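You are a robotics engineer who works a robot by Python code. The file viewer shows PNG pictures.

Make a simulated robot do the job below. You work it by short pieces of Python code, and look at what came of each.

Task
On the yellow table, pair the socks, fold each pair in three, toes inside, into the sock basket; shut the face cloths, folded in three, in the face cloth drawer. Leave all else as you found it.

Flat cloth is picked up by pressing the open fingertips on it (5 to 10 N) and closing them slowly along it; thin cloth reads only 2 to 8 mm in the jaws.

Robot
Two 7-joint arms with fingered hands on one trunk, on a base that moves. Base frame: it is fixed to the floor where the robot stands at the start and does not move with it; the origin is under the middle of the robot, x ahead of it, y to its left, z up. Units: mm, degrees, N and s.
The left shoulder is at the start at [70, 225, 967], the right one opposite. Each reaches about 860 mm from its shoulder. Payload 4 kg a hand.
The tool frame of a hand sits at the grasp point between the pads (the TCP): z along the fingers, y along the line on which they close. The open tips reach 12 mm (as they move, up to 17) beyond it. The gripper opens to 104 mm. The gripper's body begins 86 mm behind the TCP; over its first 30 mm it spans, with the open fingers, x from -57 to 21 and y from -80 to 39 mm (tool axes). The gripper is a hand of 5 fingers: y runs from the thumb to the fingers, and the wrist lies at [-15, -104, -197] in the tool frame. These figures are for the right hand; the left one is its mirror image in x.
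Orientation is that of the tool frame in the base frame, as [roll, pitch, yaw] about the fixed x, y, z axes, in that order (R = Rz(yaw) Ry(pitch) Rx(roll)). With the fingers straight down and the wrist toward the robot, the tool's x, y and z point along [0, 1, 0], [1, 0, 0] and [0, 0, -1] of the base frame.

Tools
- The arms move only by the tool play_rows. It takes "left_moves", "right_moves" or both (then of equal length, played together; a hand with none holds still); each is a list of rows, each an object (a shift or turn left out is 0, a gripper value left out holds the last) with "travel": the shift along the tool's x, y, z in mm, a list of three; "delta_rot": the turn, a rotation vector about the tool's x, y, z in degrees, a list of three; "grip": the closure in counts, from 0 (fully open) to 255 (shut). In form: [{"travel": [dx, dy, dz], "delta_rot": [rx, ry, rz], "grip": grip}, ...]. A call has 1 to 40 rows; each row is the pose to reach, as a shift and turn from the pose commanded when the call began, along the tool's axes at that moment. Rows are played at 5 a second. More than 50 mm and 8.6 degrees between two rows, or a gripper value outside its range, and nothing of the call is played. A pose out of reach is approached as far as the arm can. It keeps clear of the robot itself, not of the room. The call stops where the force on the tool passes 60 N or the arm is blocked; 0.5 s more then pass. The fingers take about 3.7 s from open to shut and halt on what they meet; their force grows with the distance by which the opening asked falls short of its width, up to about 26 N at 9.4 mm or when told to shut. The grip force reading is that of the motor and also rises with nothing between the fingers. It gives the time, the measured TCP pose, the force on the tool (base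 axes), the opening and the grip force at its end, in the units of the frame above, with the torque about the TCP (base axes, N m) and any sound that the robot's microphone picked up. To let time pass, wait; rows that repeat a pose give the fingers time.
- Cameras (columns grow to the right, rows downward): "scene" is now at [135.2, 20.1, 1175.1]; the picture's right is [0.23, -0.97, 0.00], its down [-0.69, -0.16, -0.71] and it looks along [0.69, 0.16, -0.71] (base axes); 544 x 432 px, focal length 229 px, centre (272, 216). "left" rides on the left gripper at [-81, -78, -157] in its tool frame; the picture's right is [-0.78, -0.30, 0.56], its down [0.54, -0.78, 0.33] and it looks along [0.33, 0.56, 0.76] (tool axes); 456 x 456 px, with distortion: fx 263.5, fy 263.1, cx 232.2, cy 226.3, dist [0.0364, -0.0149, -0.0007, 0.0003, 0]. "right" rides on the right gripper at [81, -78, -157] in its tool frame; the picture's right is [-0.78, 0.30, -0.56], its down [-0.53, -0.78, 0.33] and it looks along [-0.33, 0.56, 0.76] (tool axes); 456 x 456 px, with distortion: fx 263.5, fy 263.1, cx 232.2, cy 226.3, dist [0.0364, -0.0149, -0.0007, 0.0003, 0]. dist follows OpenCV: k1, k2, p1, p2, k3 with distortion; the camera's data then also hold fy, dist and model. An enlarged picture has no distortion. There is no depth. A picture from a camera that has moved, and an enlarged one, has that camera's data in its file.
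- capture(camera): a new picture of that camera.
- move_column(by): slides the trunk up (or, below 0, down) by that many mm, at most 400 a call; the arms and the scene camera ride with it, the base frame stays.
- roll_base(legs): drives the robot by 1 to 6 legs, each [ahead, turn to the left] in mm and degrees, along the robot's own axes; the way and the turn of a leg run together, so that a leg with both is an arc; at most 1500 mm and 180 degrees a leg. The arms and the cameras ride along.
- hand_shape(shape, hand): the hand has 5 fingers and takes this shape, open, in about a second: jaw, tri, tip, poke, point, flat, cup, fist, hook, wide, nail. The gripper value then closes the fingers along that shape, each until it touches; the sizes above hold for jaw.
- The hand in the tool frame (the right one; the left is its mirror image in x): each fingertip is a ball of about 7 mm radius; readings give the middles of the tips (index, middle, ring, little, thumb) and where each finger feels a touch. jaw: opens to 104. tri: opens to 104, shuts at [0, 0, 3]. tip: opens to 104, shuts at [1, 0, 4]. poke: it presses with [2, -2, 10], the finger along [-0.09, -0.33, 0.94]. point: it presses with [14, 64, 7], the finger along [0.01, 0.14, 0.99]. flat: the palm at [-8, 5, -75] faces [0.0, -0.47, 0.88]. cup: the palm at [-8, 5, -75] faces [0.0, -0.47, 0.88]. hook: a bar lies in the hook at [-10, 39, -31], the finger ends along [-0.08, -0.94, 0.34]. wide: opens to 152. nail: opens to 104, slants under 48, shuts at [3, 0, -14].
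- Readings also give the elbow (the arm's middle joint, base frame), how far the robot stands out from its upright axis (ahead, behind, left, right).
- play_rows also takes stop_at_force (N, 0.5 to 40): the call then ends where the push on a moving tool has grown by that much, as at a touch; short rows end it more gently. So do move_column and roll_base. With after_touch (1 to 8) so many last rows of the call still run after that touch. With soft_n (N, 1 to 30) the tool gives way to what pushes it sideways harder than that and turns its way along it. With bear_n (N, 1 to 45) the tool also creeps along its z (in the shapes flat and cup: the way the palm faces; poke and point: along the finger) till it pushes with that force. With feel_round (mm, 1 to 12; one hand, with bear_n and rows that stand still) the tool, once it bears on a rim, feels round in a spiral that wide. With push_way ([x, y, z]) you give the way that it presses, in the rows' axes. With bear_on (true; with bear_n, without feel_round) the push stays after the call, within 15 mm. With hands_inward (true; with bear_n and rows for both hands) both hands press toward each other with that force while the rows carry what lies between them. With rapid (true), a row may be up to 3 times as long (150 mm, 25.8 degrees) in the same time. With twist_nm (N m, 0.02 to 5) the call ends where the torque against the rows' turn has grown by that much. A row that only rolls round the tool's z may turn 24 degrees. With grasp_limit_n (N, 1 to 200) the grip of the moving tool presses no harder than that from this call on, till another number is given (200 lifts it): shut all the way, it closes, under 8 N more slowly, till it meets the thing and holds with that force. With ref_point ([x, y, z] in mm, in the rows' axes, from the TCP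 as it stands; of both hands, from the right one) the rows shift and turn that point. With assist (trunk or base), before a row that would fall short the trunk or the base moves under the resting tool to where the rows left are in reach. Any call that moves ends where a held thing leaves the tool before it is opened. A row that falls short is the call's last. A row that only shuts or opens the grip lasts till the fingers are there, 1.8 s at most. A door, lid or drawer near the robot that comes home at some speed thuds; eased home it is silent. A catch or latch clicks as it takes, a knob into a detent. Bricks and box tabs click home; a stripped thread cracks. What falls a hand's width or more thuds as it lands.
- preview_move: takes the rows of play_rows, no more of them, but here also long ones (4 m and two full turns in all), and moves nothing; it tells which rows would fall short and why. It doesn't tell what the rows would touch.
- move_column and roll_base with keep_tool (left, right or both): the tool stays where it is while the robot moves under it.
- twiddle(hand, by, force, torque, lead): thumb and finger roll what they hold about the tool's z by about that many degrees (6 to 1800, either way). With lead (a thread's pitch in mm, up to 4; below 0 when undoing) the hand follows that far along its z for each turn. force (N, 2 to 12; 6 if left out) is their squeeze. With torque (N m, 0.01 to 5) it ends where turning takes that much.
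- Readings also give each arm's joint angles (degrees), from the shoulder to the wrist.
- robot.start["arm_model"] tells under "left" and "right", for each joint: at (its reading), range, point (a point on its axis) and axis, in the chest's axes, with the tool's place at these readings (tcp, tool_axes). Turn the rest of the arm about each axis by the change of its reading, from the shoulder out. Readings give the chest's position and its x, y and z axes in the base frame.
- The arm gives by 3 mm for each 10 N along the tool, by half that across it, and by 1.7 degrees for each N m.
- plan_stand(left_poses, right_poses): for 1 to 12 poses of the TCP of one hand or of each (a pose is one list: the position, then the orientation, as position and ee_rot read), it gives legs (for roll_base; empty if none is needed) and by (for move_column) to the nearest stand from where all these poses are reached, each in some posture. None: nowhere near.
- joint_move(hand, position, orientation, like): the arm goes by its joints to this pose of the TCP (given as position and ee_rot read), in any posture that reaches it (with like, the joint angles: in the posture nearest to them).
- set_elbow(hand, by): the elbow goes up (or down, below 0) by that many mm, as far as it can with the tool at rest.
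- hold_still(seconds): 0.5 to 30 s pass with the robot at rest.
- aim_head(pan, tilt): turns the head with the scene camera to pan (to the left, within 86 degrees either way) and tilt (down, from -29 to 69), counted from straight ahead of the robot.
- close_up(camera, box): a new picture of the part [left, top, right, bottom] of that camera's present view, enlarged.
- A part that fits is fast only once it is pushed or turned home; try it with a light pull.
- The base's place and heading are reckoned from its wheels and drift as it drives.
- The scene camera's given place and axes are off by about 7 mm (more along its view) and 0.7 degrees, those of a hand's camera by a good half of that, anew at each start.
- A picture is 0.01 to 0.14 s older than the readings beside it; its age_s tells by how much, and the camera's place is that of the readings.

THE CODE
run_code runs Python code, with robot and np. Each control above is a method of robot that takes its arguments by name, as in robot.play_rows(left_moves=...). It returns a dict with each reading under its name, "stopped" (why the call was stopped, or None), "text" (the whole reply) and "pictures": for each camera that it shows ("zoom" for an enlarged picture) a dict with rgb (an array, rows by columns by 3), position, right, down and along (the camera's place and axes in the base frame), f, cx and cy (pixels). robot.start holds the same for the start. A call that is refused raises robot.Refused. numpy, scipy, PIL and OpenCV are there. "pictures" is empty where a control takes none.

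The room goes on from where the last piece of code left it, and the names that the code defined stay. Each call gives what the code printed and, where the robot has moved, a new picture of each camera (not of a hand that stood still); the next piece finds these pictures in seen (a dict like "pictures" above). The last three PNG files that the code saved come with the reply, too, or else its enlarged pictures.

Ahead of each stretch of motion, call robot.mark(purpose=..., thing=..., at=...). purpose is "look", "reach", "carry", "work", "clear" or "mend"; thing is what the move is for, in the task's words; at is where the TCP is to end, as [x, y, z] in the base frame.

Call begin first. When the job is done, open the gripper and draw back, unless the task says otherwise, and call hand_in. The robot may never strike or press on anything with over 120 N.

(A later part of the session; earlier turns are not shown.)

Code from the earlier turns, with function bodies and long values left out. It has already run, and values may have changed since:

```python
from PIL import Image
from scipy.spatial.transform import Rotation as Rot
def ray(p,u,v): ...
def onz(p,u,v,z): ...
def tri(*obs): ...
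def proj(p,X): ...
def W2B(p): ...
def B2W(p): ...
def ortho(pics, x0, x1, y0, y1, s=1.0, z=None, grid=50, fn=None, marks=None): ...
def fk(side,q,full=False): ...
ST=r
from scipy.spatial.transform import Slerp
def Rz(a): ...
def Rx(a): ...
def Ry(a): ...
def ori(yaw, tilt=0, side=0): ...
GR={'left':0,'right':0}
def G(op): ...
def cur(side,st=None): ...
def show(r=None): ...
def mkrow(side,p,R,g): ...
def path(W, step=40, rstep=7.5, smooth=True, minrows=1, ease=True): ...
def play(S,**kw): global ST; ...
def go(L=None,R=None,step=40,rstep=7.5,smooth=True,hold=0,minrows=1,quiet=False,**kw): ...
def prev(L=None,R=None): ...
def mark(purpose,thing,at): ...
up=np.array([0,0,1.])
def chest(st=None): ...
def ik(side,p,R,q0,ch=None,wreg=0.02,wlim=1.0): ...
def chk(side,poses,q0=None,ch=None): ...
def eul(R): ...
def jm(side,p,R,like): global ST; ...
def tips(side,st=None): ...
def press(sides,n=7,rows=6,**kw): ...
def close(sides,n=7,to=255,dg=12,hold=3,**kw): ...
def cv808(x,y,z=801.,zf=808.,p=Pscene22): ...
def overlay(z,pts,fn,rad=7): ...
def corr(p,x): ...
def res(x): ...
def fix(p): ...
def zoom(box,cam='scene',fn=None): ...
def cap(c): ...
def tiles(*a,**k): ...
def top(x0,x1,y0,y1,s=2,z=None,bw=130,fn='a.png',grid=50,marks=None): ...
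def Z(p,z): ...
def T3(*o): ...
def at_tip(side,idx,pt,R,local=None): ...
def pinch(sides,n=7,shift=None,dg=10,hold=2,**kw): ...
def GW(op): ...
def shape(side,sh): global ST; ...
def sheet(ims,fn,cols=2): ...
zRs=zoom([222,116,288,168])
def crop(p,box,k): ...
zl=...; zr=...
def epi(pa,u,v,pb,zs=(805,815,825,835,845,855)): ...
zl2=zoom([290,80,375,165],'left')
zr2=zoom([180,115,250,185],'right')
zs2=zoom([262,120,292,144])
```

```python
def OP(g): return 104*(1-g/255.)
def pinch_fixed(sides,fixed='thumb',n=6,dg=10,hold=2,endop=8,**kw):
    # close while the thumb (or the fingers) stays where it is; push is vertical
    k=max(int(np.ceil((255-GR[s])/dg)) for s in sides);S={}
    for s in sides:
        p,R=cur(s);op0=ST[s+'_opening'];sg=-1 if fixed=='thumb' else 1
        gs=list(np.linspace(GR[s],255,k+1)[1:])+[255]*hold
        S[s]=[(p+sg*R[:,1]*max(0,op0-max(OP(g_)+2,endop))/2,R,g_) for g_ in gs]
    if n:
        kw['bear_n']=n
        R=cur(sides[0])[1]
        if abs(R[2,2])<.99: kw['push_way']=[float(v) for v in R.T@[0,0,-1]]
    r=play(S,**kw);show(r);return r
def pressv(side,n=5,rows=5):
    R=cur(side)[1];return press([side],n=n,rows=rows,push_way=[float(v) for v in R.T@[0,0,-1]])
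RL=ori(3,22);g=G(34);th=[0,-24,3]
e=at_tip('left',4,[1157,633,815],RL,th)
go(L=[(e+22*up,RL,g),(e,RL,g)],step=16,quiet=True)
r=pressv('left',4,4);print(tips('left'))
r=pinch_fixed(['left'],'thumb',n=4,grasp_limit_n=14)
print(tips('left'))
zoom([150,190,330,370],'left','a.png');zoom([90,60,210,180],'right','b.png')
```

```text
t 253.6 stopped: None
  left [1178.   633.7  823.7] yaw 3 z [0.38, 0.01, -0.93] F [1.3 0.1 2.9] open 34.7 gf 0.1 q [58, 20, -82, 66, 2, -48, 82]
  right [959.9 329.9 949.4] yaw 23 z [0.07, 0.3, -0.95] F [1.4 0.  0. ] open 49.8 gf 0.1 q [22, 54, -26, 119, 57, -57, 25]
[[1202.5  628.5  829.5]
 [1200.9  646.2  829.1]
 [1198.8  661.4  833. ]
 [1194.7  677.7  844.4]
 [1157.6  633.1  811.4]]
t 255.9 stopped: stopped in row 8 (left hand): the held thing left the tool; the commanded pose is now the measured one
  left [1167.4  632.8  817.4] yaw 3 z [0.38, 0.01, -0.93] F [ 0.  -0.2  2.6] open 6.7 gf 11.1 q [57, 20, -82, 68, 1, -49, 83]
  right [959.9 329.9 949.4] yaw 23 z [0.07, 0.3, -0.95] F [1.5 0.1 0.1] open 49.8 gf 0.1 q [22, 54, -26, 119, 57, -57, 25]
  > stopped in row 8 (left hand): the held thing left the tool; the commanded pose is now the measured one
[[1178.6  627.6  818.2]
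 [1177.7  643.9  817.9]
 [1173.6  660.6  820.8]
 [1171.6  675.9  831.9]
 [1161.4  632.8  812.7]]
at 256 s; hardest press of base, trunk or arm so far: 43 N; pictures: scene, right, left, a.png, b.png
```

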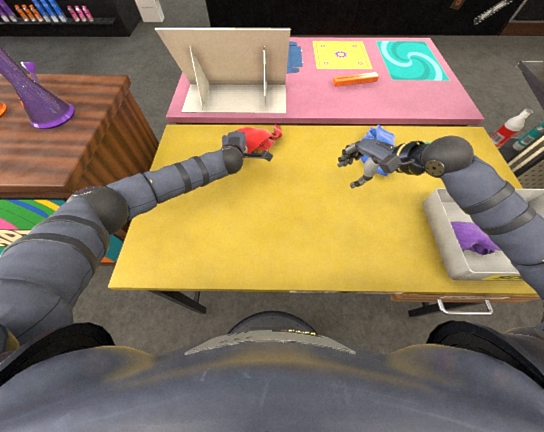

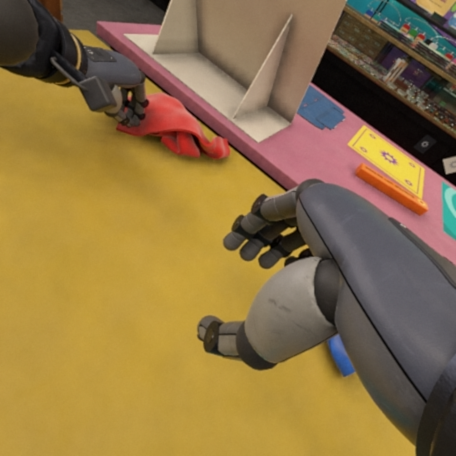

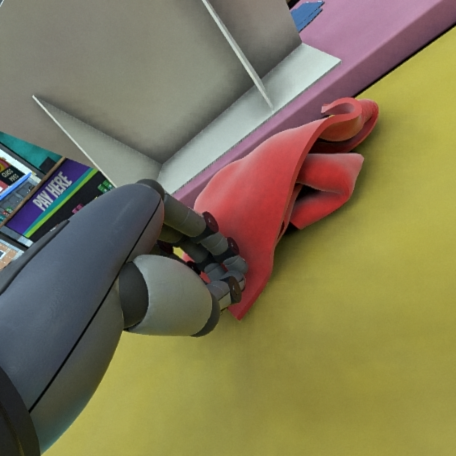

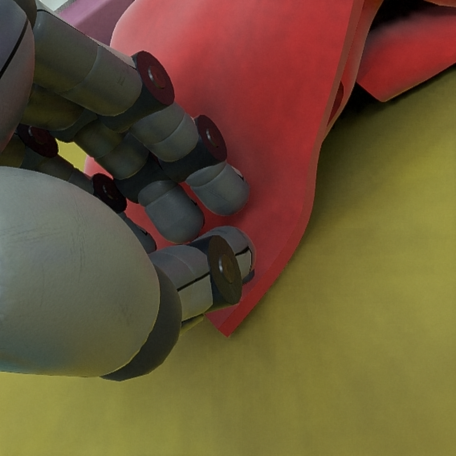

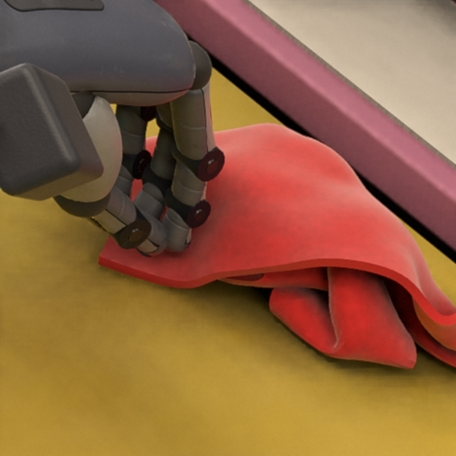

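```python
mark('mend','red face cloth',[1185,633,818])
RL=ori(0,7);g=G(44);th=[0,-29,3]
e=at_tip('left',4,[1157,633,815],RL,th)
p,R=cur('left')
go(L=[(p+[2,0,20],R,G(20)),(e+26*up,RL,g),(e+2*up,RL,g)],step=14,quiet=True)
r=pressv('left',9,6);print(tips('left'))
r=pinch_fixed(['left'],'thumb',n=9,grasp_limit_n=16)
print(tips('left'))
zoom([150,190,330,370],'left','a.png');zoom([90,60,210,180],'right','b.png')
```

```text
t 260.4 stopped: None
  left [1185.2  632.7  820.4] yaw -0 z [0.13, -0.01, -0.99] F [-0.2 -0.9  8.4] open 43.7 gf 0.0 q [65, 15, -82, 54, 32, -46, 58]
  right [959.2 329.7 949.8] yaw 23 z [0.07, 0.3, -0.95] F [1.7 0.1 0.4] open 49.8 gf 0.0 q [22, 54, -26, 119, 57, -57, 25]
[[1214.7  626.5  819.6]
 [1214.9  643.2  819.6]
 [1215.5  659.9  823.1]
 [1215.1  674.3  836.7]
 [1156.1  632.4  813.9]]
t 263.7 stopped: None
  left [1169.8  633.1  814.7] yaw -0 z [0.13, -0.01, -0.99] F [ 2.9  1.3 11.1] open 6.9 gf 15.7 q [63, 18, -82, 59, 29, -47, 61]
  right [958.7 329.9 950. ] yaw 23 z [0.07, 0.3, -0.95] F [ 1.6 -0.   0.2] open 49.8 gf 0.1 q [22, 54, -26, 119, 57, -57, 25]
[[1181.5  627.4  812. ]
 [1180.1  644.3  812.9]
 [1175.9  660.2  815.2]
 [1176.3  675.9  827.3]
 [1168.2  632.3  814.2]]
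at 264 s; hardest press of base, trunk or arm so far: 43 N; pictures: scene, left, a.png, b.png
```

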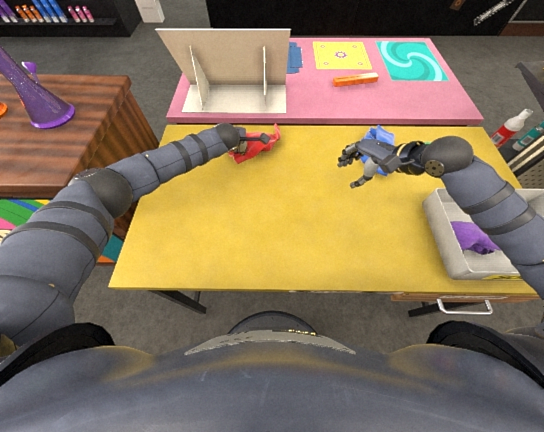

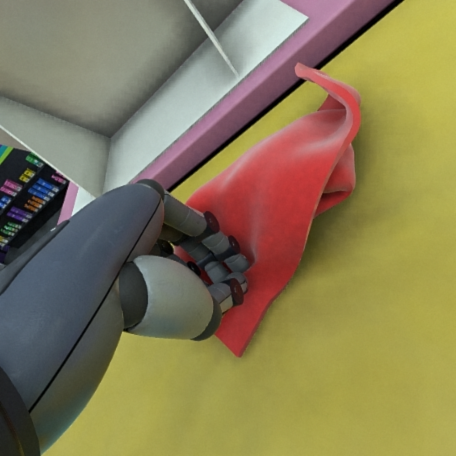

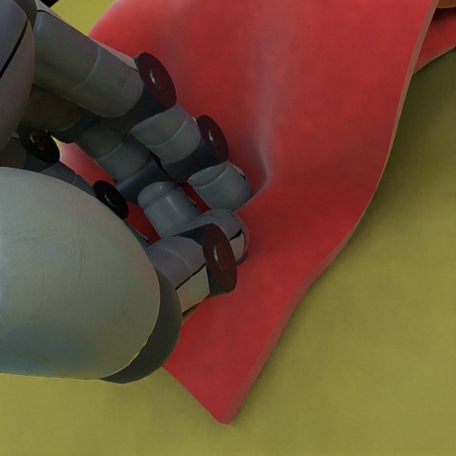

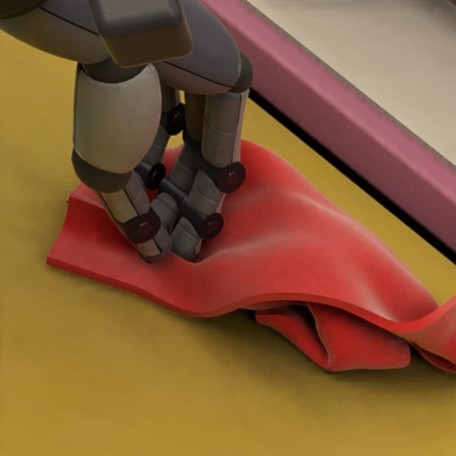

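```python
zl=zoom([150,190,330,370],'left');zr=zoom([90,60,210,180],'right')
tip=T3((zl,227,420),(zr,49,258))
e1=B2W(onz(zl,163,368,805));e2=B2W(onz(zl,300,292,806));print(e1,e2)
d1=(e1-tip)[:2];d2=(e2-tip)[:2];bis=d1/np.linalg.norm(d1)+d2/np.linalg.norm(d2);bis/=np.linalg.norm(bis);print(bis*100)
```

```text
[1123.8  653.1  799.5] [0.1, 0.1]
[1142.2  666.6  805. ] [1142.6  618.7  806. ]
[ 97.6 -21.6]
at 264 s; hardest press of base, trunk or arm so far: 43 N; pictures: 331_zoom.png, 332_zoom.png
```

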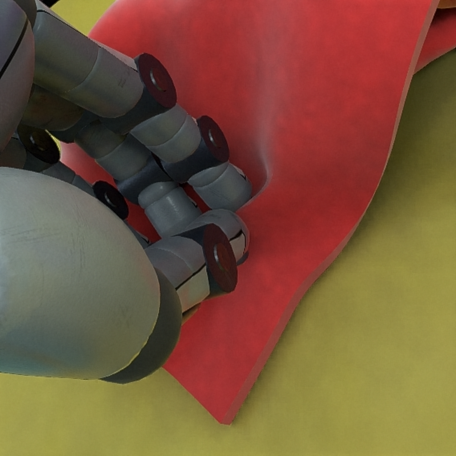

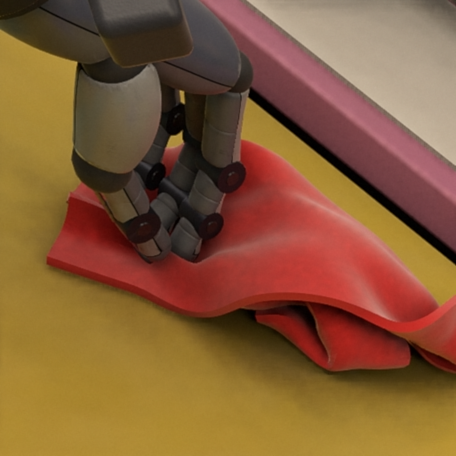

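```python
RL=ori(-12,2);g=G(40);th=[0,-27,3]
e=at_tip('left',4,[1133,650,814],RL,th)
p,R=cur('left')
go(L=[(p+[-3,3,12],ori(-4,5),G(14)),(e+13*up,RL,g),(e+1*up,RL,g)],step=12,quiet=True)
r=press(['left'],n=9,rows=6);print(tips('left'))
r=pinch(['left'],n=9,shift={'left':6},grasp_limit_n=16)
print(tips('left'))
zoom([150,190,330,370],'left','a.png');zoom([90,60,210,180],'right','b.png')
```

```text
t 267.9 stopped: None
  left [1158.3  644.3  814.9] yaw -12 z [0.03, -0.01, -1.0] F [-0.4  0.8 10.4] open 39.4 gf 0.0 q [65, 20, -82, 58, 47, -43, 38]
  right [958.8 330.  950. ] yaw 23 z [0.07, 0.3, -0.95] F [ 0.  -0.2 -0.1] open 49.8 gf 0.1 q [22, 54, -26, 119, 57, -57, 25]
[[1184.4  633.2  812.1]
 [1187.5  649.3  811.8]
 [1190.9  665.5  816.1]
 [1195.5  680.6  828. ]
 [1131.1  649.9  810.6]]
t 271.8 stopped: None
  left [1164.6  642.2  812.7] yaw -12 z [0.03, -0.01, -1.0] F [ 0.6 -0.7  8.7] open 15.1 gf 15.9 q [65, 19, -81, 55, 48, -42, 36]
  right [959.  329.8 950. ] yaw 23 z [0.07, 0.3, -0.95] F [ 0.3 -1.5  0.4] open 49.8 gf 0.1 q [22, 54, -26, 119, 57, -57, 25]
[[1175.4  633.   810. ]
 [1180.6  650.9  811.2]
 [1180.3  666.1  813.6]
 [1184.3  681.9  825.8]
 [1160.5  641.1  812.9]]
at 272 s; hardest press of base, trunk or arm so far: 43 N; pictures: scene, left, a.png, b.png
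```

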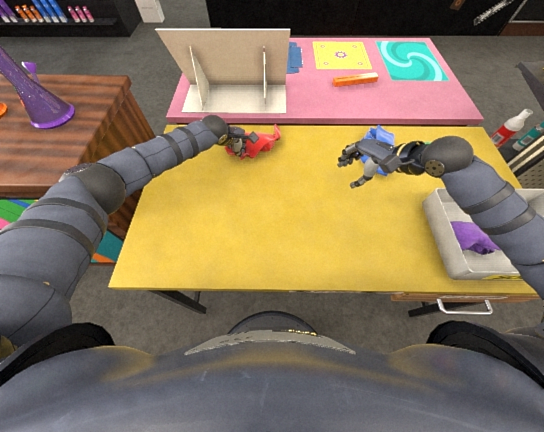

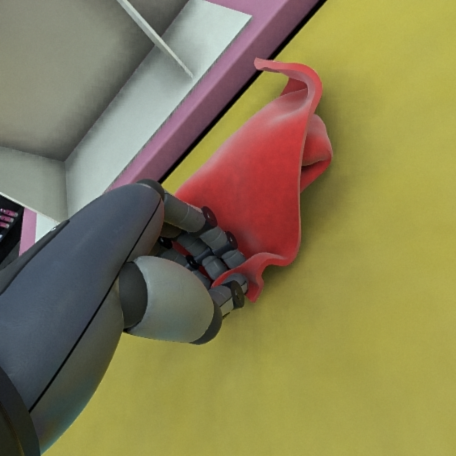

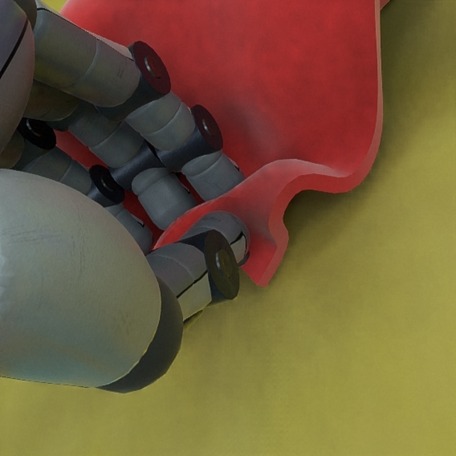

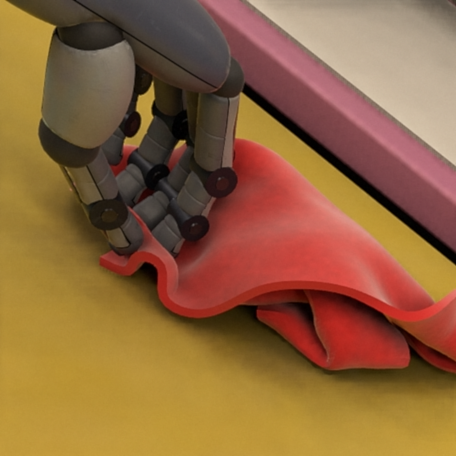

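```python
e=np.array([990,580,1200.])
mark('work','red face cloth',e)
WL=[(np.array([1150,638,880.]),ori(-12,6)),(np.array([1090,615,1050.]),ori(-12,20)),(e,ori(-12,32))]
go(L=WL,step=28,hold=3)
zs=zoom([170,20,370,260],fn='a.png')
```

```text
t 275.9 stopped: None
  left [ 993.6  578.7 1196. ] yaw -12 z [0.51, -0.1, -0.86] F [ 0.7  0.2 -1.1] open 9.6 gf 16.0 q [87, 34, -67, 126, 34, -88, 69]
  right [960.  330.  949.5] yaw 23 z [0.07, 0.3, -0.95] F [ 0.1 -0.8  1.9] open 49.8 gf 0.0 q [22, 54, -26, 120, 57, -57, 25]
at 276 s; hardest press of base, trunk or arm so far: 43 N; pictures: scene, left, a.png
```

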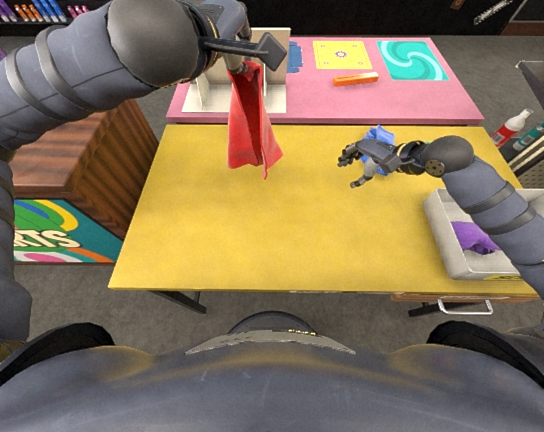

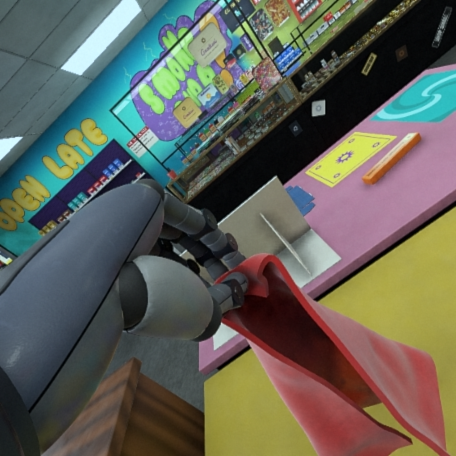

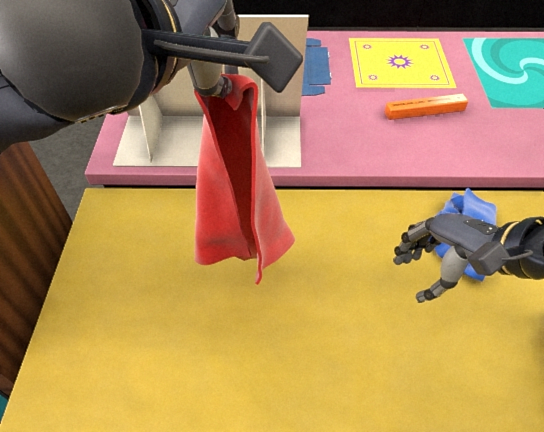

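```python
pr_=cap('right');Image.fromarray(pr_['rgb']).resize((912,912),Image.BICUBIC).save('b.png')
zs=zoom([215,120,305,191],fn='a.png');zl=zoom([316,316,456,456],'left','c.png')
```

```text
at 280 s; hardest press of base, trunk or arm so far: 43 N; pictures: b.png, a.png, c.png
```

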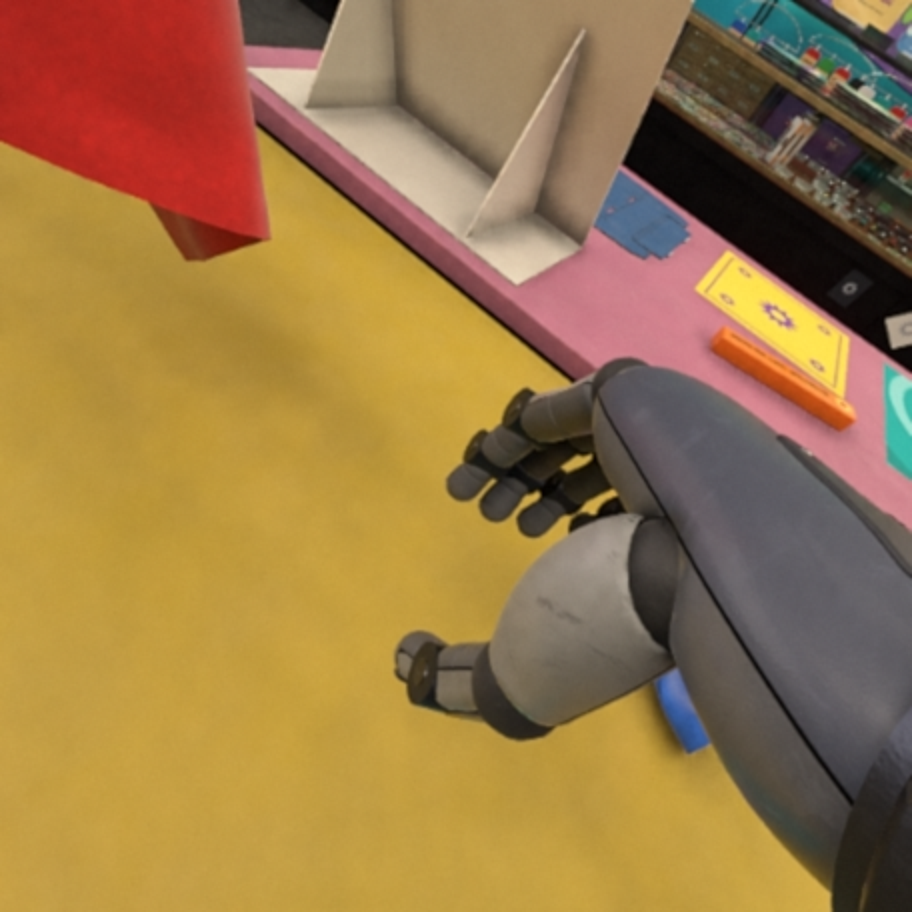

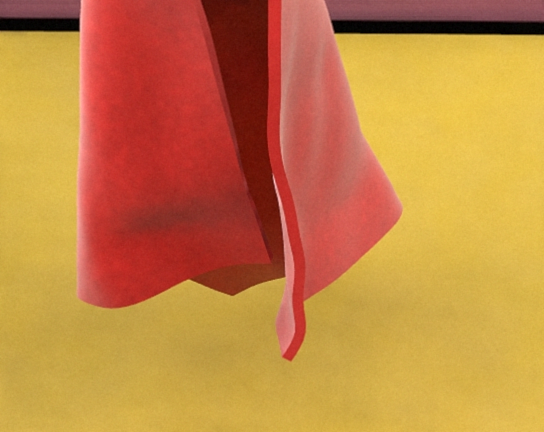

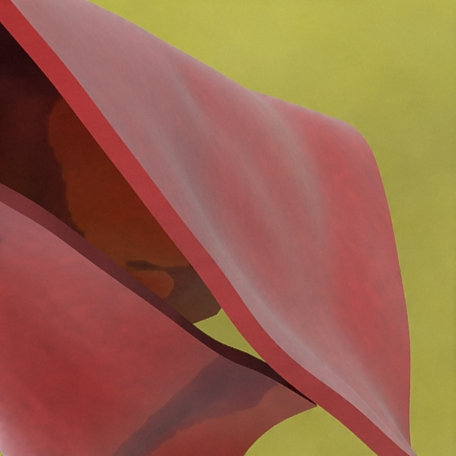

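```python
zs=zoom([215,120,305,191]);zl=zoom([316,316,456,456],'left');pr_=cap('right')
sheet([zs['rgb'],zl['rgb'],pr_['rgb']],'a.png',cols=3)
print('C');T3((zs,270,262),(zl,316,405))
print('D');T3((zs,234,295),(pr_,98,130))
print('bulge');T3((zs,403,210),(pr_,134,119),(zl,368,145))
print('B');
for z in (900,920,940,960,980): 
    X=onz(zs,287,360,z);print(z,B2W(X),proj(zl,X)[0].round(),proj(pr_,X)[0].round())
for uv in ((301,310),(290,215),(274,150),(276,0)):
    print(uv,[(z,B2W(onz(zs,*uv,z))[:2].round().tolist(),proj(zl,onz(zs,*uv,z))[0][0].round().tolist()) for z in (940,970,1000,1030,1060)])
```

```text
C
[951.6 557.5 994.1] [1.1, 1.1]
D
[1057.3  585.5  859.5] [2.9, 2.9]
bulge
[1025.1  499.2  946. ] [2.2, 1.9, 3.4]
B
900 [977.2 553.9 900. ] [[383. 425.]] [[ 48. 136.]]
920 [961.  552.7 920. ] [[407. 459.]] [[ 27. 123.]]
940 [944.8 551.6 940. ] [[436. 500.]] [[  2. 107.]]
960 [928.6 550.4 960. ] [[470. 549.]] [[-30.  86.]]
980 [912.4 549.2 980. ] [[513. 609.]] [[-70.  59.]]
(301, 310) [(940, [973.0, 546.0], [369.0, 375.0]), (970, [947.0, 545.0], [413.0, 434.0]), (1000, [921.0, 543.0], [472.0, 515.0]), (1030, [895.0, 542.0], [559.0, 633.0]), (1060, [869.0, 540.0], [697.0, 821.0])]
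(290, 215) [(940, [1031.0, 552.0], [226.0, 211.0]), (970, [1001.0, 550.0], [251.0, 248.0]), (1000, [971.0, 549.0], [285.0, 297.0]), (1030, [942.0, 547.0], [332.0, 365.0]), (1060, [912.0, 545.0], [402.0, 466.0])]
(274, 150) [(940, [1074.0, 561.0], [139.0, 127.0]), (970, [1041.0, 559.0], [156.0, 155.0]), (1000, [1009.0, 556.0], [179.0, 190.0]), (1030, [976.0, 554.0], [210.0, 239.0]), (1060, [944.0, 552.0], [253.0, 308.0])]
(276, 0) [(940, [1184.0, 563.0], [18.0, -43.0]), (970, [1144.0, 561.0], [26.0, -29.0]), (1000, [1105.0, 558.0], [36.0, -13.0]), (1030, [1066.0, 556.0], [48.0, 9.0]), (1060, [1026.0, 553.0], [66.0, 39.0])]
at 283 s; hardest press of base, trunk or arm so far: 43 N; pictures: a.png
```

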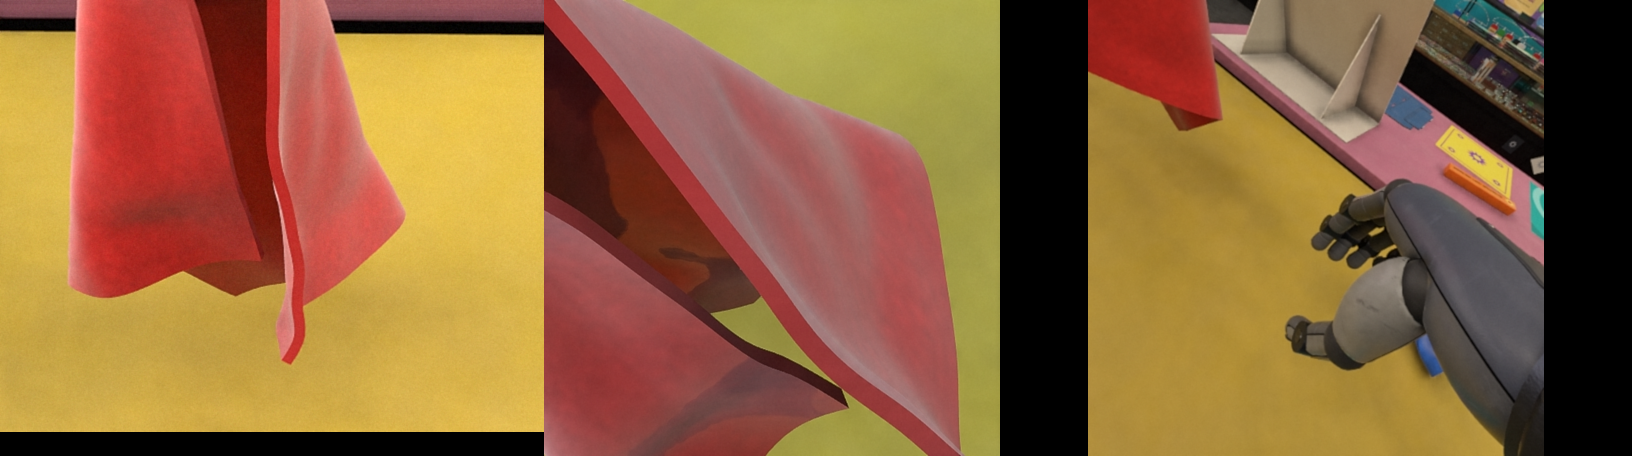

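```python
eL=np.array([1005,545,1200.]);RL=ori(33,32)
RR=ori(-45,0,72);print(RR)
Bp=np.array([962,462,990.])
preR=Bp-RR[:,2]*75
WL=[(eL,RL),(eL,RL)];WR=[(np.array([915,345,1000.]),ori(-10,5,45),G(50)),(preR,RR,G(50))]
r=prev(L=WL+[WL[-1],(np.array([1000,530,1120]),ori(0,20))],R=WR+[(Bp+RR[:,2]*15,RR),(np.array([1000,300,1120]),ori(0,20))])
if 'fall short' not in r['text']:
    mark('reach','red face cloth',Bp)
    go(L=WL,R=WR,step=30,hold=4)
```

```text
[[ 0.2  0.7  0.7]
 [ 0.2 -0.7  0.7]
 [ 1.   0.  -0.3]]
every row is in reach
left fingertips at the last pose, as now bent (base frame): [[779.0, 834.0, 1121.0], [774.0, 850.0, 1121.0], [762.0, 862.0, 1122.0], [755.0, 877.0, 1135.0], [762.0, 833.0, 1119.0]]
right fingertips at the last pose, as now bent (base frame): [[869.0, 635.0, 1127.0], [875.0, 619.0, 1127.0], [880.0, 604.0, 1131.0], [883.0, 588.0, 1143.0], [813.0, 609.0, 1106.0]]
t 287.0 stopped: None
  left [1005.5  545.1 1200.4] yaw 33 z [0.45, 0.29, -0.85] F [-0.3  0.6  0.8] open 9.0 gf 16.2 q [117, 4, -100, 99, 55, -115, 114]
  right [ 911.5  411.4 1012.8] yaw -44 z [0.67, 0.67, -0.31] F [-0.5 -0.3  0.9] open 49.8 gf 0.0 q [-16, 7, -15, 143, -12, -51, 92]
at 287 s; hardest press of base, trunk or arm so far: 43 N; pictures: scene, right, left
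```

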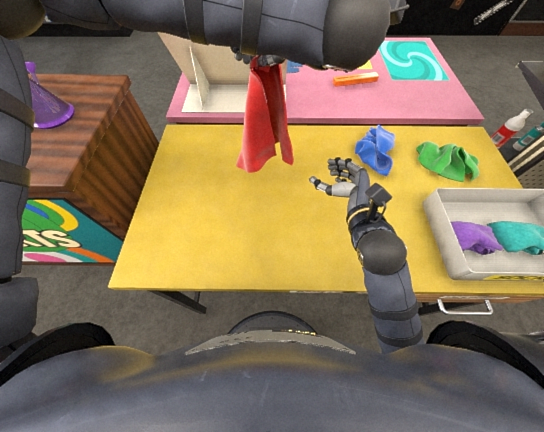

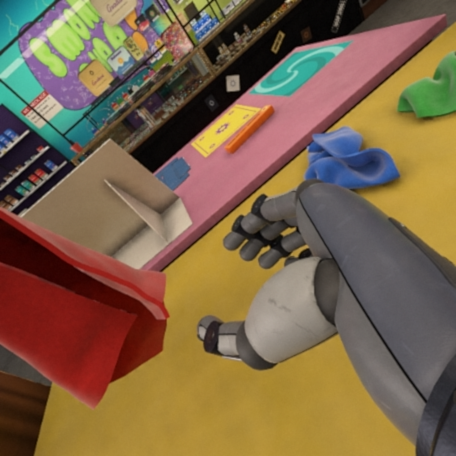

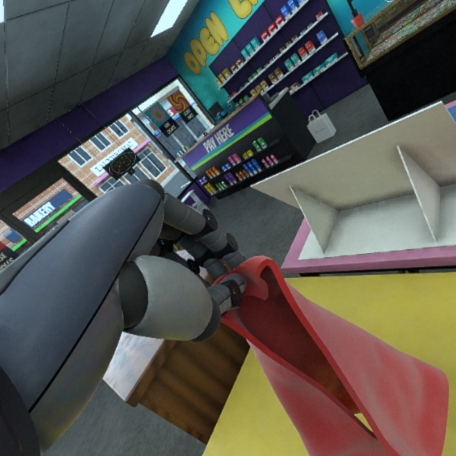

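```python
zr=zoom([40,220,220,400],'right');zs=zoom([250,115,330,179])
sheet([zs['rgb'],zr['rgb']],'a.png')
```

```text
at 290 s; hardest press of base, trunk or arm so far: 43 N; pictures: a.png
```

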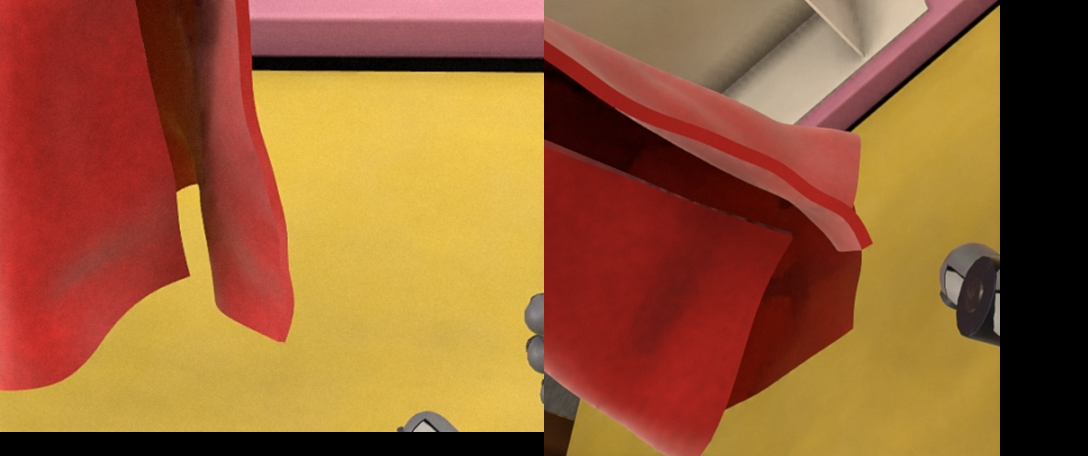

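```python
B=T3((zs,284,341),(zr,866-544,247))
C_=T3((zs,190,275),(zr,793-544,234))
print(epi(zs,217,305,zr,(960,970,980,990,1000)))
print(epi(zs,285,240,zr,(1000,1015,1030,1045)))
print(epi(zs,250,100,zr,(1030,1050,1070,1090)))
```

```text
[938.1 479.  999.6] [0.5, 0.5]
[973.7 511.7 997.1] [0.4, 0.4]
[(960, [332.0, 223.0], [994.0, 500.0]), (970, [318.0, 229.0], [984.0, 501.0]), (980, [302.0, 236.0], [975.0, 501.0]), (990, [284.0, 243.0], [965.0, 502.0]), (1000, [265.0, 251.0], [956.0, 502.0])]
[(1000, [309.0, 149.0], [988.0, 477.0]), (1015, [281.0, 157.0], [972.0, 478.0]), (1030, [247.0, 166.0], [957.0, 480.0]), (1045, [207.0, 177.0], [942.0, 482.0])]
[(1030, [223.0, 75.0], [1028.0, 490.0]), (1050, [178.0, 81.0], [1004.0, 492.0]), (1070, [120.0, 89.0], [979.0, 493.0]), (1090, [43.0, 99.0], [955.0, 495.0])]
at 290 s; hardest press of base, trunk or arm so far: 43 N; pictures: none, as the robot has not moved
```

```python
RR=ori(-50,0,72);gp=np.array([959,488,1010.])
go(R=[(gp-RR[:,2]*52,RR,G(42)),(gp,RR,G(40))],step=20,quiet=True)
r=close(['right'],n=0,dg=16,hold=2,grasp_limit_n=14)
print(ST['right_fingertips'])
zr=zoom([130,190,310,370],'right');zs=zoom([250,115,350,195])
sheet([zs['rgb'],zr['rgb']],'a.png')
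```

```text
t 297.2 stopped: None
  left [1005.1  545.2 1200.1] yaw 33 z [0.45, 0.29, -0.85] F [0.5 1.6 0.6] open 9.0 gf 16.1 q [116, 4, -100, 99, 55, -115, 114]
  right [ 958.8  487.9 1010.9] yaw -51 z [0.73, 0.61, -0.31] F [-0.2 -1.1 -0.9] open 5.8 gf 14.7 q [0, 4, -34, 130, -36, -62, 111]
[[5.1, 10.5, 4.1], [-11.6, 8.9, 3.6], [-27.3, 6.1, 0.2], [-41.9, 7.0, -12.2], [0.4, -4.7, 0.4]]
at 298 s; hardest press of base, trunk or arm so far: 43 N; pictures: scene, right, a.png
```

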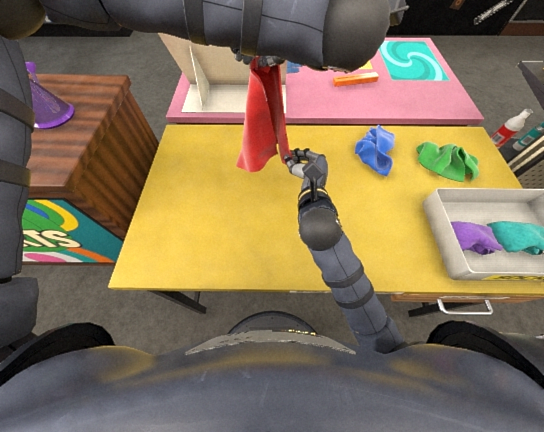

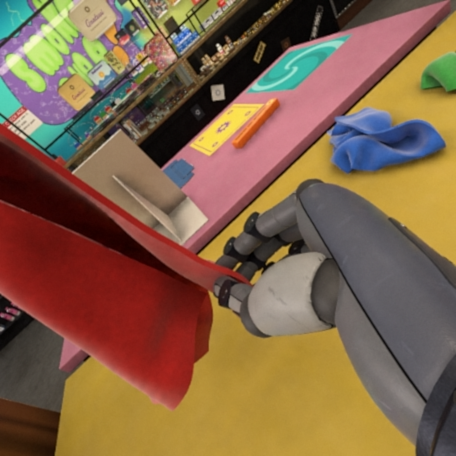

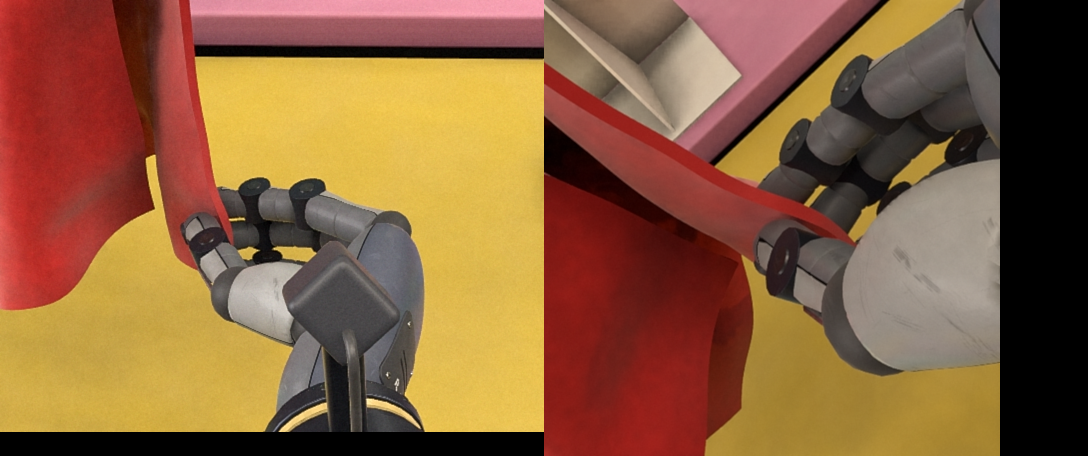

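```python
def slerpR(A,B_,f): return Slerp([0,1],Rot.from_matrix([A,B_]))(f).as_matrix()
def spread_path(mid1,dist1,RL1,RR1,n=4,d1=(0,1,0)):
    pl,Rl=cur('left');pr,Rr=cur('right');m0=(pl+pr)/2;d0=pl-pr;l0=np.linalg.norm(d0);d0/=l0
    WL=[];WR=[]
    for f in np.linspace(0,1,n+1)[1:]:
        d=d0*(1-f)+np.array(d1)*f;d/=np.linalg.norm(d);l=l0+(dist1-l0)*f;m=m0+(np.array(mid1)-m0)*f
        WL.append((m+d*l/2,slerpR(Rl,RL1,f)));WR.append((m-d*l/2,slerpR(Rr,RR1,f)))
    return WL,WR
WL,WR=spread_path([1030,430,1085],206,ori(-20,22,-10),ori(0,22,8))
r=prev(L=WL,R=WR)
if 'fall short' not in r['text']:
    mark('work','red face cloth',WR[-1][0])
    go(L=WL,R=WR,step=22,rstep=6,hold=3)
    zs=zoom([230,60,400,195],fn='a.png')
```

```text
every row is in reach
left fingertips at the last pose, as now bent (base frame): [[804.0, 841.0, 1087.0], [806.0, 857.0, 1084.0], [800.0, 874.0, 1083.0], [798.0, 892.0, 1092.0], [789.0, 847.0, 1084.0]]
right fingertips at the last pose, as now bent (base frame): [[869.0, 663.0, 1085.0], [874.0, 648.0, 1084.0], [876.0, 631.0, 1083.0], [880.0, 615.0, 1093.0], [857.0, 653.0, 1082.0]]
t 302.8 stopped: None
  left [1030.   532.7 1084.9] yaw -24 z [0.29, -0.29, -0.91] F [-1.8 -0.4  0.4] open 8.7 gf 15.8 q [104, 35, -105, 113, 39, -47, 87]
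  right [1030.   327.1 1084.4] yaw 3 z [0.37, 0.14, -0.92] F [ 0.4  0.8 -0.3] open 5.8 gf 14.1 q [44, 46, -32, 123, 32, -79, 49]
at 303 s; hardest press of base, trunk or arm so far: 43 N; pictures: scene, right, left, a.png
```

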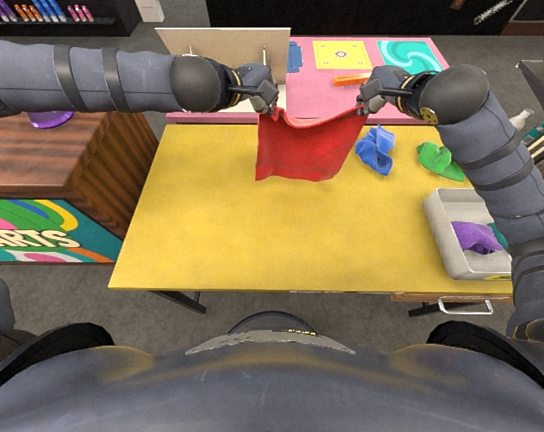

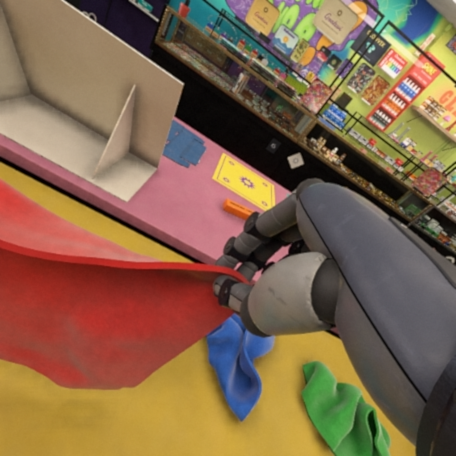

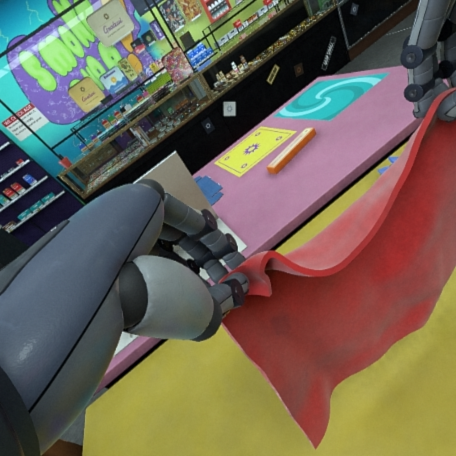

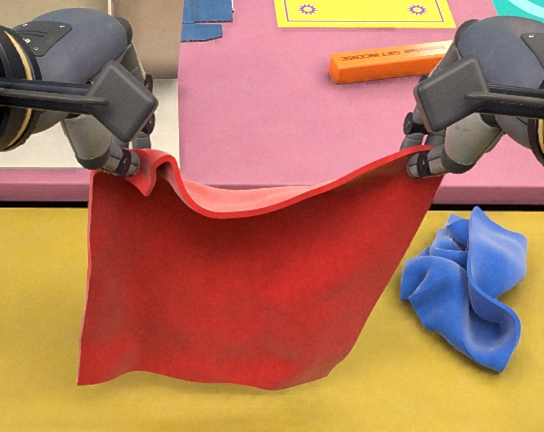

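```python
def lay(pts,yc,dist,RLs,RRs):
    WL=[];WR=[];n=len(pts)
    for i,(x,z) in enumerate(pts):
        f=(i+1)/n
        WL.append((np.array([x,yc+dist/2,z]),slerpR(*RLs,f)));WR.append((np.array([x,yc-dist/2,z]),slerpR(*RRs,f)))
    return WL,WR
pts=[(1062,1072),(1040,1040),(980,985),(915,925),(860,872),(815,838)]
WL,WR=lay(pts,425,218,(cur('left')[1],ori(-38,12)),(cur('right')[1],ori(10,20)))
r=prev(L=WL,R=WR)
if 'fall short' not in r['text']:
    go(L=WL,R=WR,step=20,hold=2)
    T=top(740,1120,220,620,s=2,z=805)
```

```text
every row is in reach
left fingertips at the last pose, as now bent (base frame): [[599.0, 768.0, 837.0], [602.0, 784.0, 837.0], [603.0, 801.0, 839.0], [608.0, 816.0, 852.0], [585.0, 776.0, 837.0]]
right fingertips at the last pose, as now bent (base frame): [[670.0, 580.0, 838.0], [676.0, 566.0, 838.0], [681.0, 550.0, 840.0], [686.0, 536.0, 852.0], [659.0, 570.0, 836.0]]
t 308.8 stopped: None
  left [815.2 534.8 837.4] yaw -38 z [0.16, -0.13, -0.98] F [ 1.3 -1.2  2.1] open 7.2 gf 15.9 q [72, 32, -121, 130, -2, -64, 92]
  right [815.1 314.6 838.1] yaw 10 z [0.34, 0.06, -0.94] F [0.8 0.4 2.2] open 5.7 gf 14.0 q [-18, 61, -35, 138, -24, -51, 72]
at 309 s; hardest press of base, trunk or arm so far: 43 N; pictures: scene, right, left, a.png
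```

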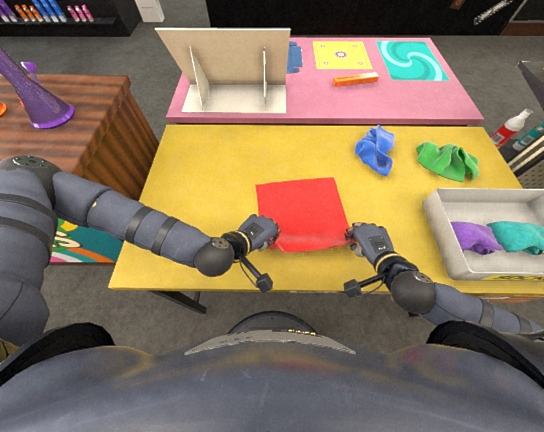

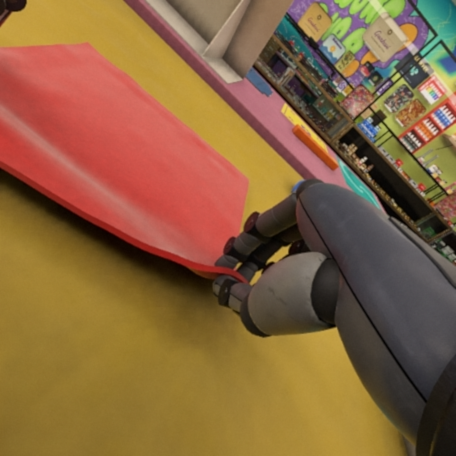

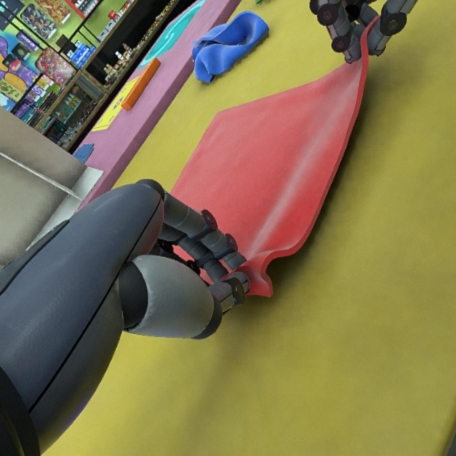

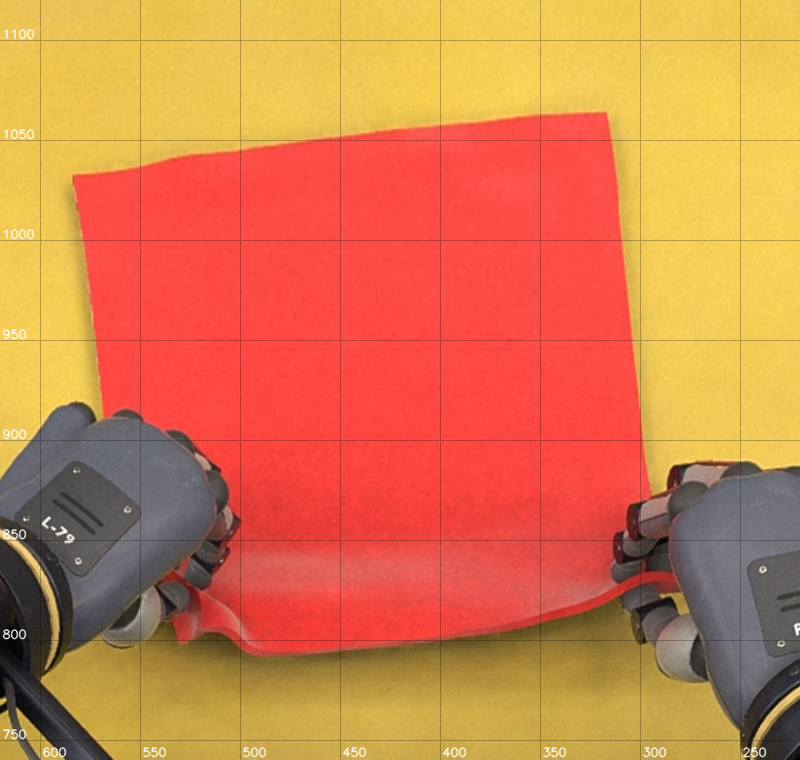

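```python
def frame(cl,cr):
    cl=np.array([*cl,0.]);cr=np.array([*cr,0.]);e2=(cl-cr)/np.linalg.norm(cl-cr);e1=np.array([e2[1],-e2[0],0]);return (cl+cr)/2,e1,e2,np.degrees(np.arctan2(e1[1],e1[0]))
Pf,e1,e2,ang=frame((1033,583),(1065,317))
def CS(s,t,z): return Z(Pf-s*e1+t*e2,z)
WL=[(CS(213,112,850),ori(-25,6)),(CS(186,112,862),ori(-10,-4)),(CS(160,112,855),ori(3,-12)),(CS(143,112,838),ori(10,-16))]
WR=[(CS(230,-106,860),ori(9,8)),(CS(187,-106,877),ori(8,-8)),(CS(145,-106,864),ori(7,-22)),(CS(119,-106,836),ori(7,-32))]
r=prev(L=WL,R=WR)
if 'fall short' not in r['text']:
    mark('work','red face cloth',WR[-1][0])
    go(L=WL,R=WR,step=14,rstep=5,hold=2)
    T=top(780,1120,220,620,s=2,z=808)
```

```text
every row is in reach
left fingertips at the last pose, as now bent (base frame): [[671.0, 814.0, 831.0], [662.0, 827.0, 833.0], [651.0, 839.0, 837.0], [648.0, 854.0, 848.0], [657.0, 809.0, 838.0]]
right fingertips at the last pose, as now bent (base frame): [[782.0, 636.0, 827.0], [788.0, 622.0, 828.0], [795.0, 607.0, 833.0], [809.0, 597.0, 842.0], [774.0, 628.0, 837.0]]
t 312.3 stopped: None
  left [893.1 543.9 838.4] yaw 10 z [-0.27, -0.05, -0.96] F [ 0.2 -0.3  0.4] open 7.3 gf 15.7 q [72, 21, -99, 106, 48, -84, 101]
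  right [943.2 331.2 836.2] yaw 7 z [-0.53, -0.07, -0.85] F [0.9 1.1 0.4] open 5.8 gf 14.0 q [40, 33, -45, 94, 47, -98, 32]
at 312 s; hardest press of base, trunk or arm so far: 43 N; pictures: scene, right, left, a.png
```

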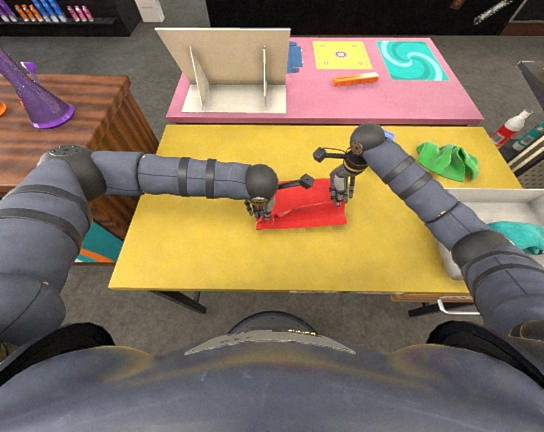

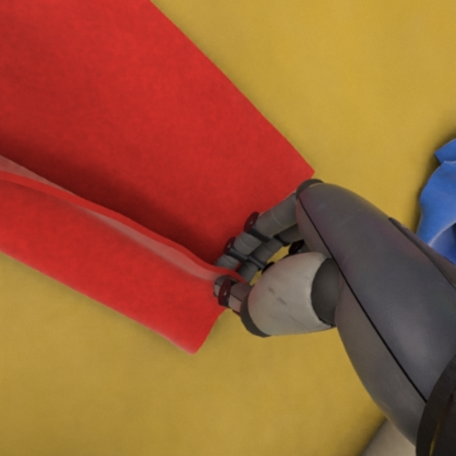

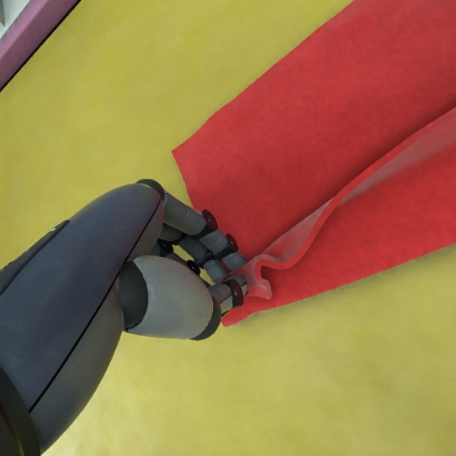

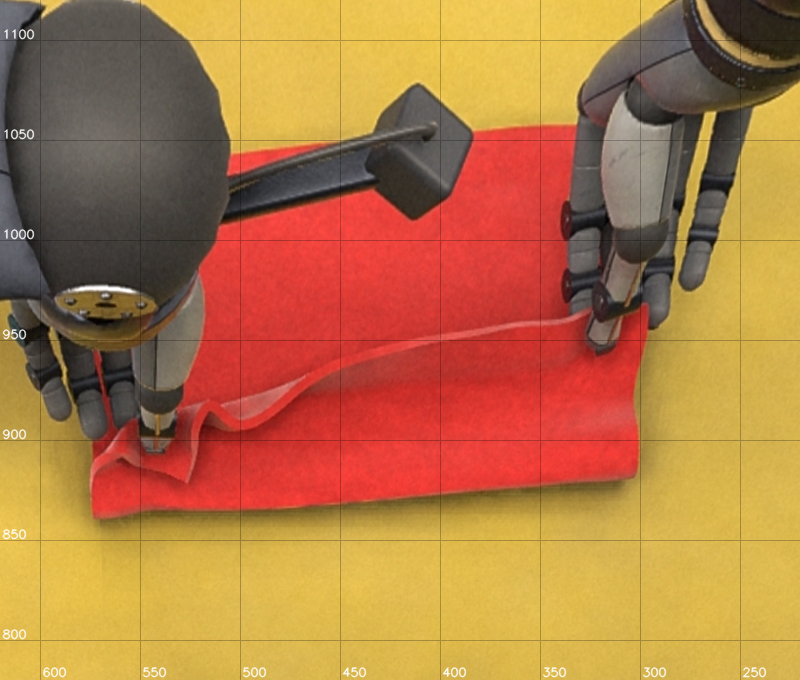

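```python
pl,Rl=cur('left');pr,Rr=cur('right')
pl=pl-8*e1+3*e2
mark('clear','red face cloth',pr+30*e1+40*up)
go(L=[(pl,Rl,255),(pl+12*e1+3*up,Rl,G(28)),(pl+18*e1+42*up,ori(15,0),G(44))],R=[(pr,Rr,255),(pr+16*e1+2*up,Rr,G(28)),(pr+36*e1+42*up,ori(7,-5),G(44))],step=12,smooth=False)
T=top(780,1120,220,620,s=2,z=808)
zl=zoom([170,190,350,370],'left','b.png')
```

```text
t 315.1 stopped: None
  left [903.4 548.5 880.1] yaw 15 z [-0.0, -0.0, -1.0] F [ 0.1 -0.  -0.5] open 44.4 gf 0.0 q [75, 19, -102, 114, 37, -96, 114]
  right [979.2 334.9 878. ] yaw 7 z [-0.09, -0.01, -1.0] F [-0.7 -2.4  1. ] open 44.5 gf 0.1 q [33, 40, -41, 111, 33, -82, 39]
at 315 s; hardest press of base, trunk or arm so far: 43 N; pictures: scene, right, left, a.png, b.png
```

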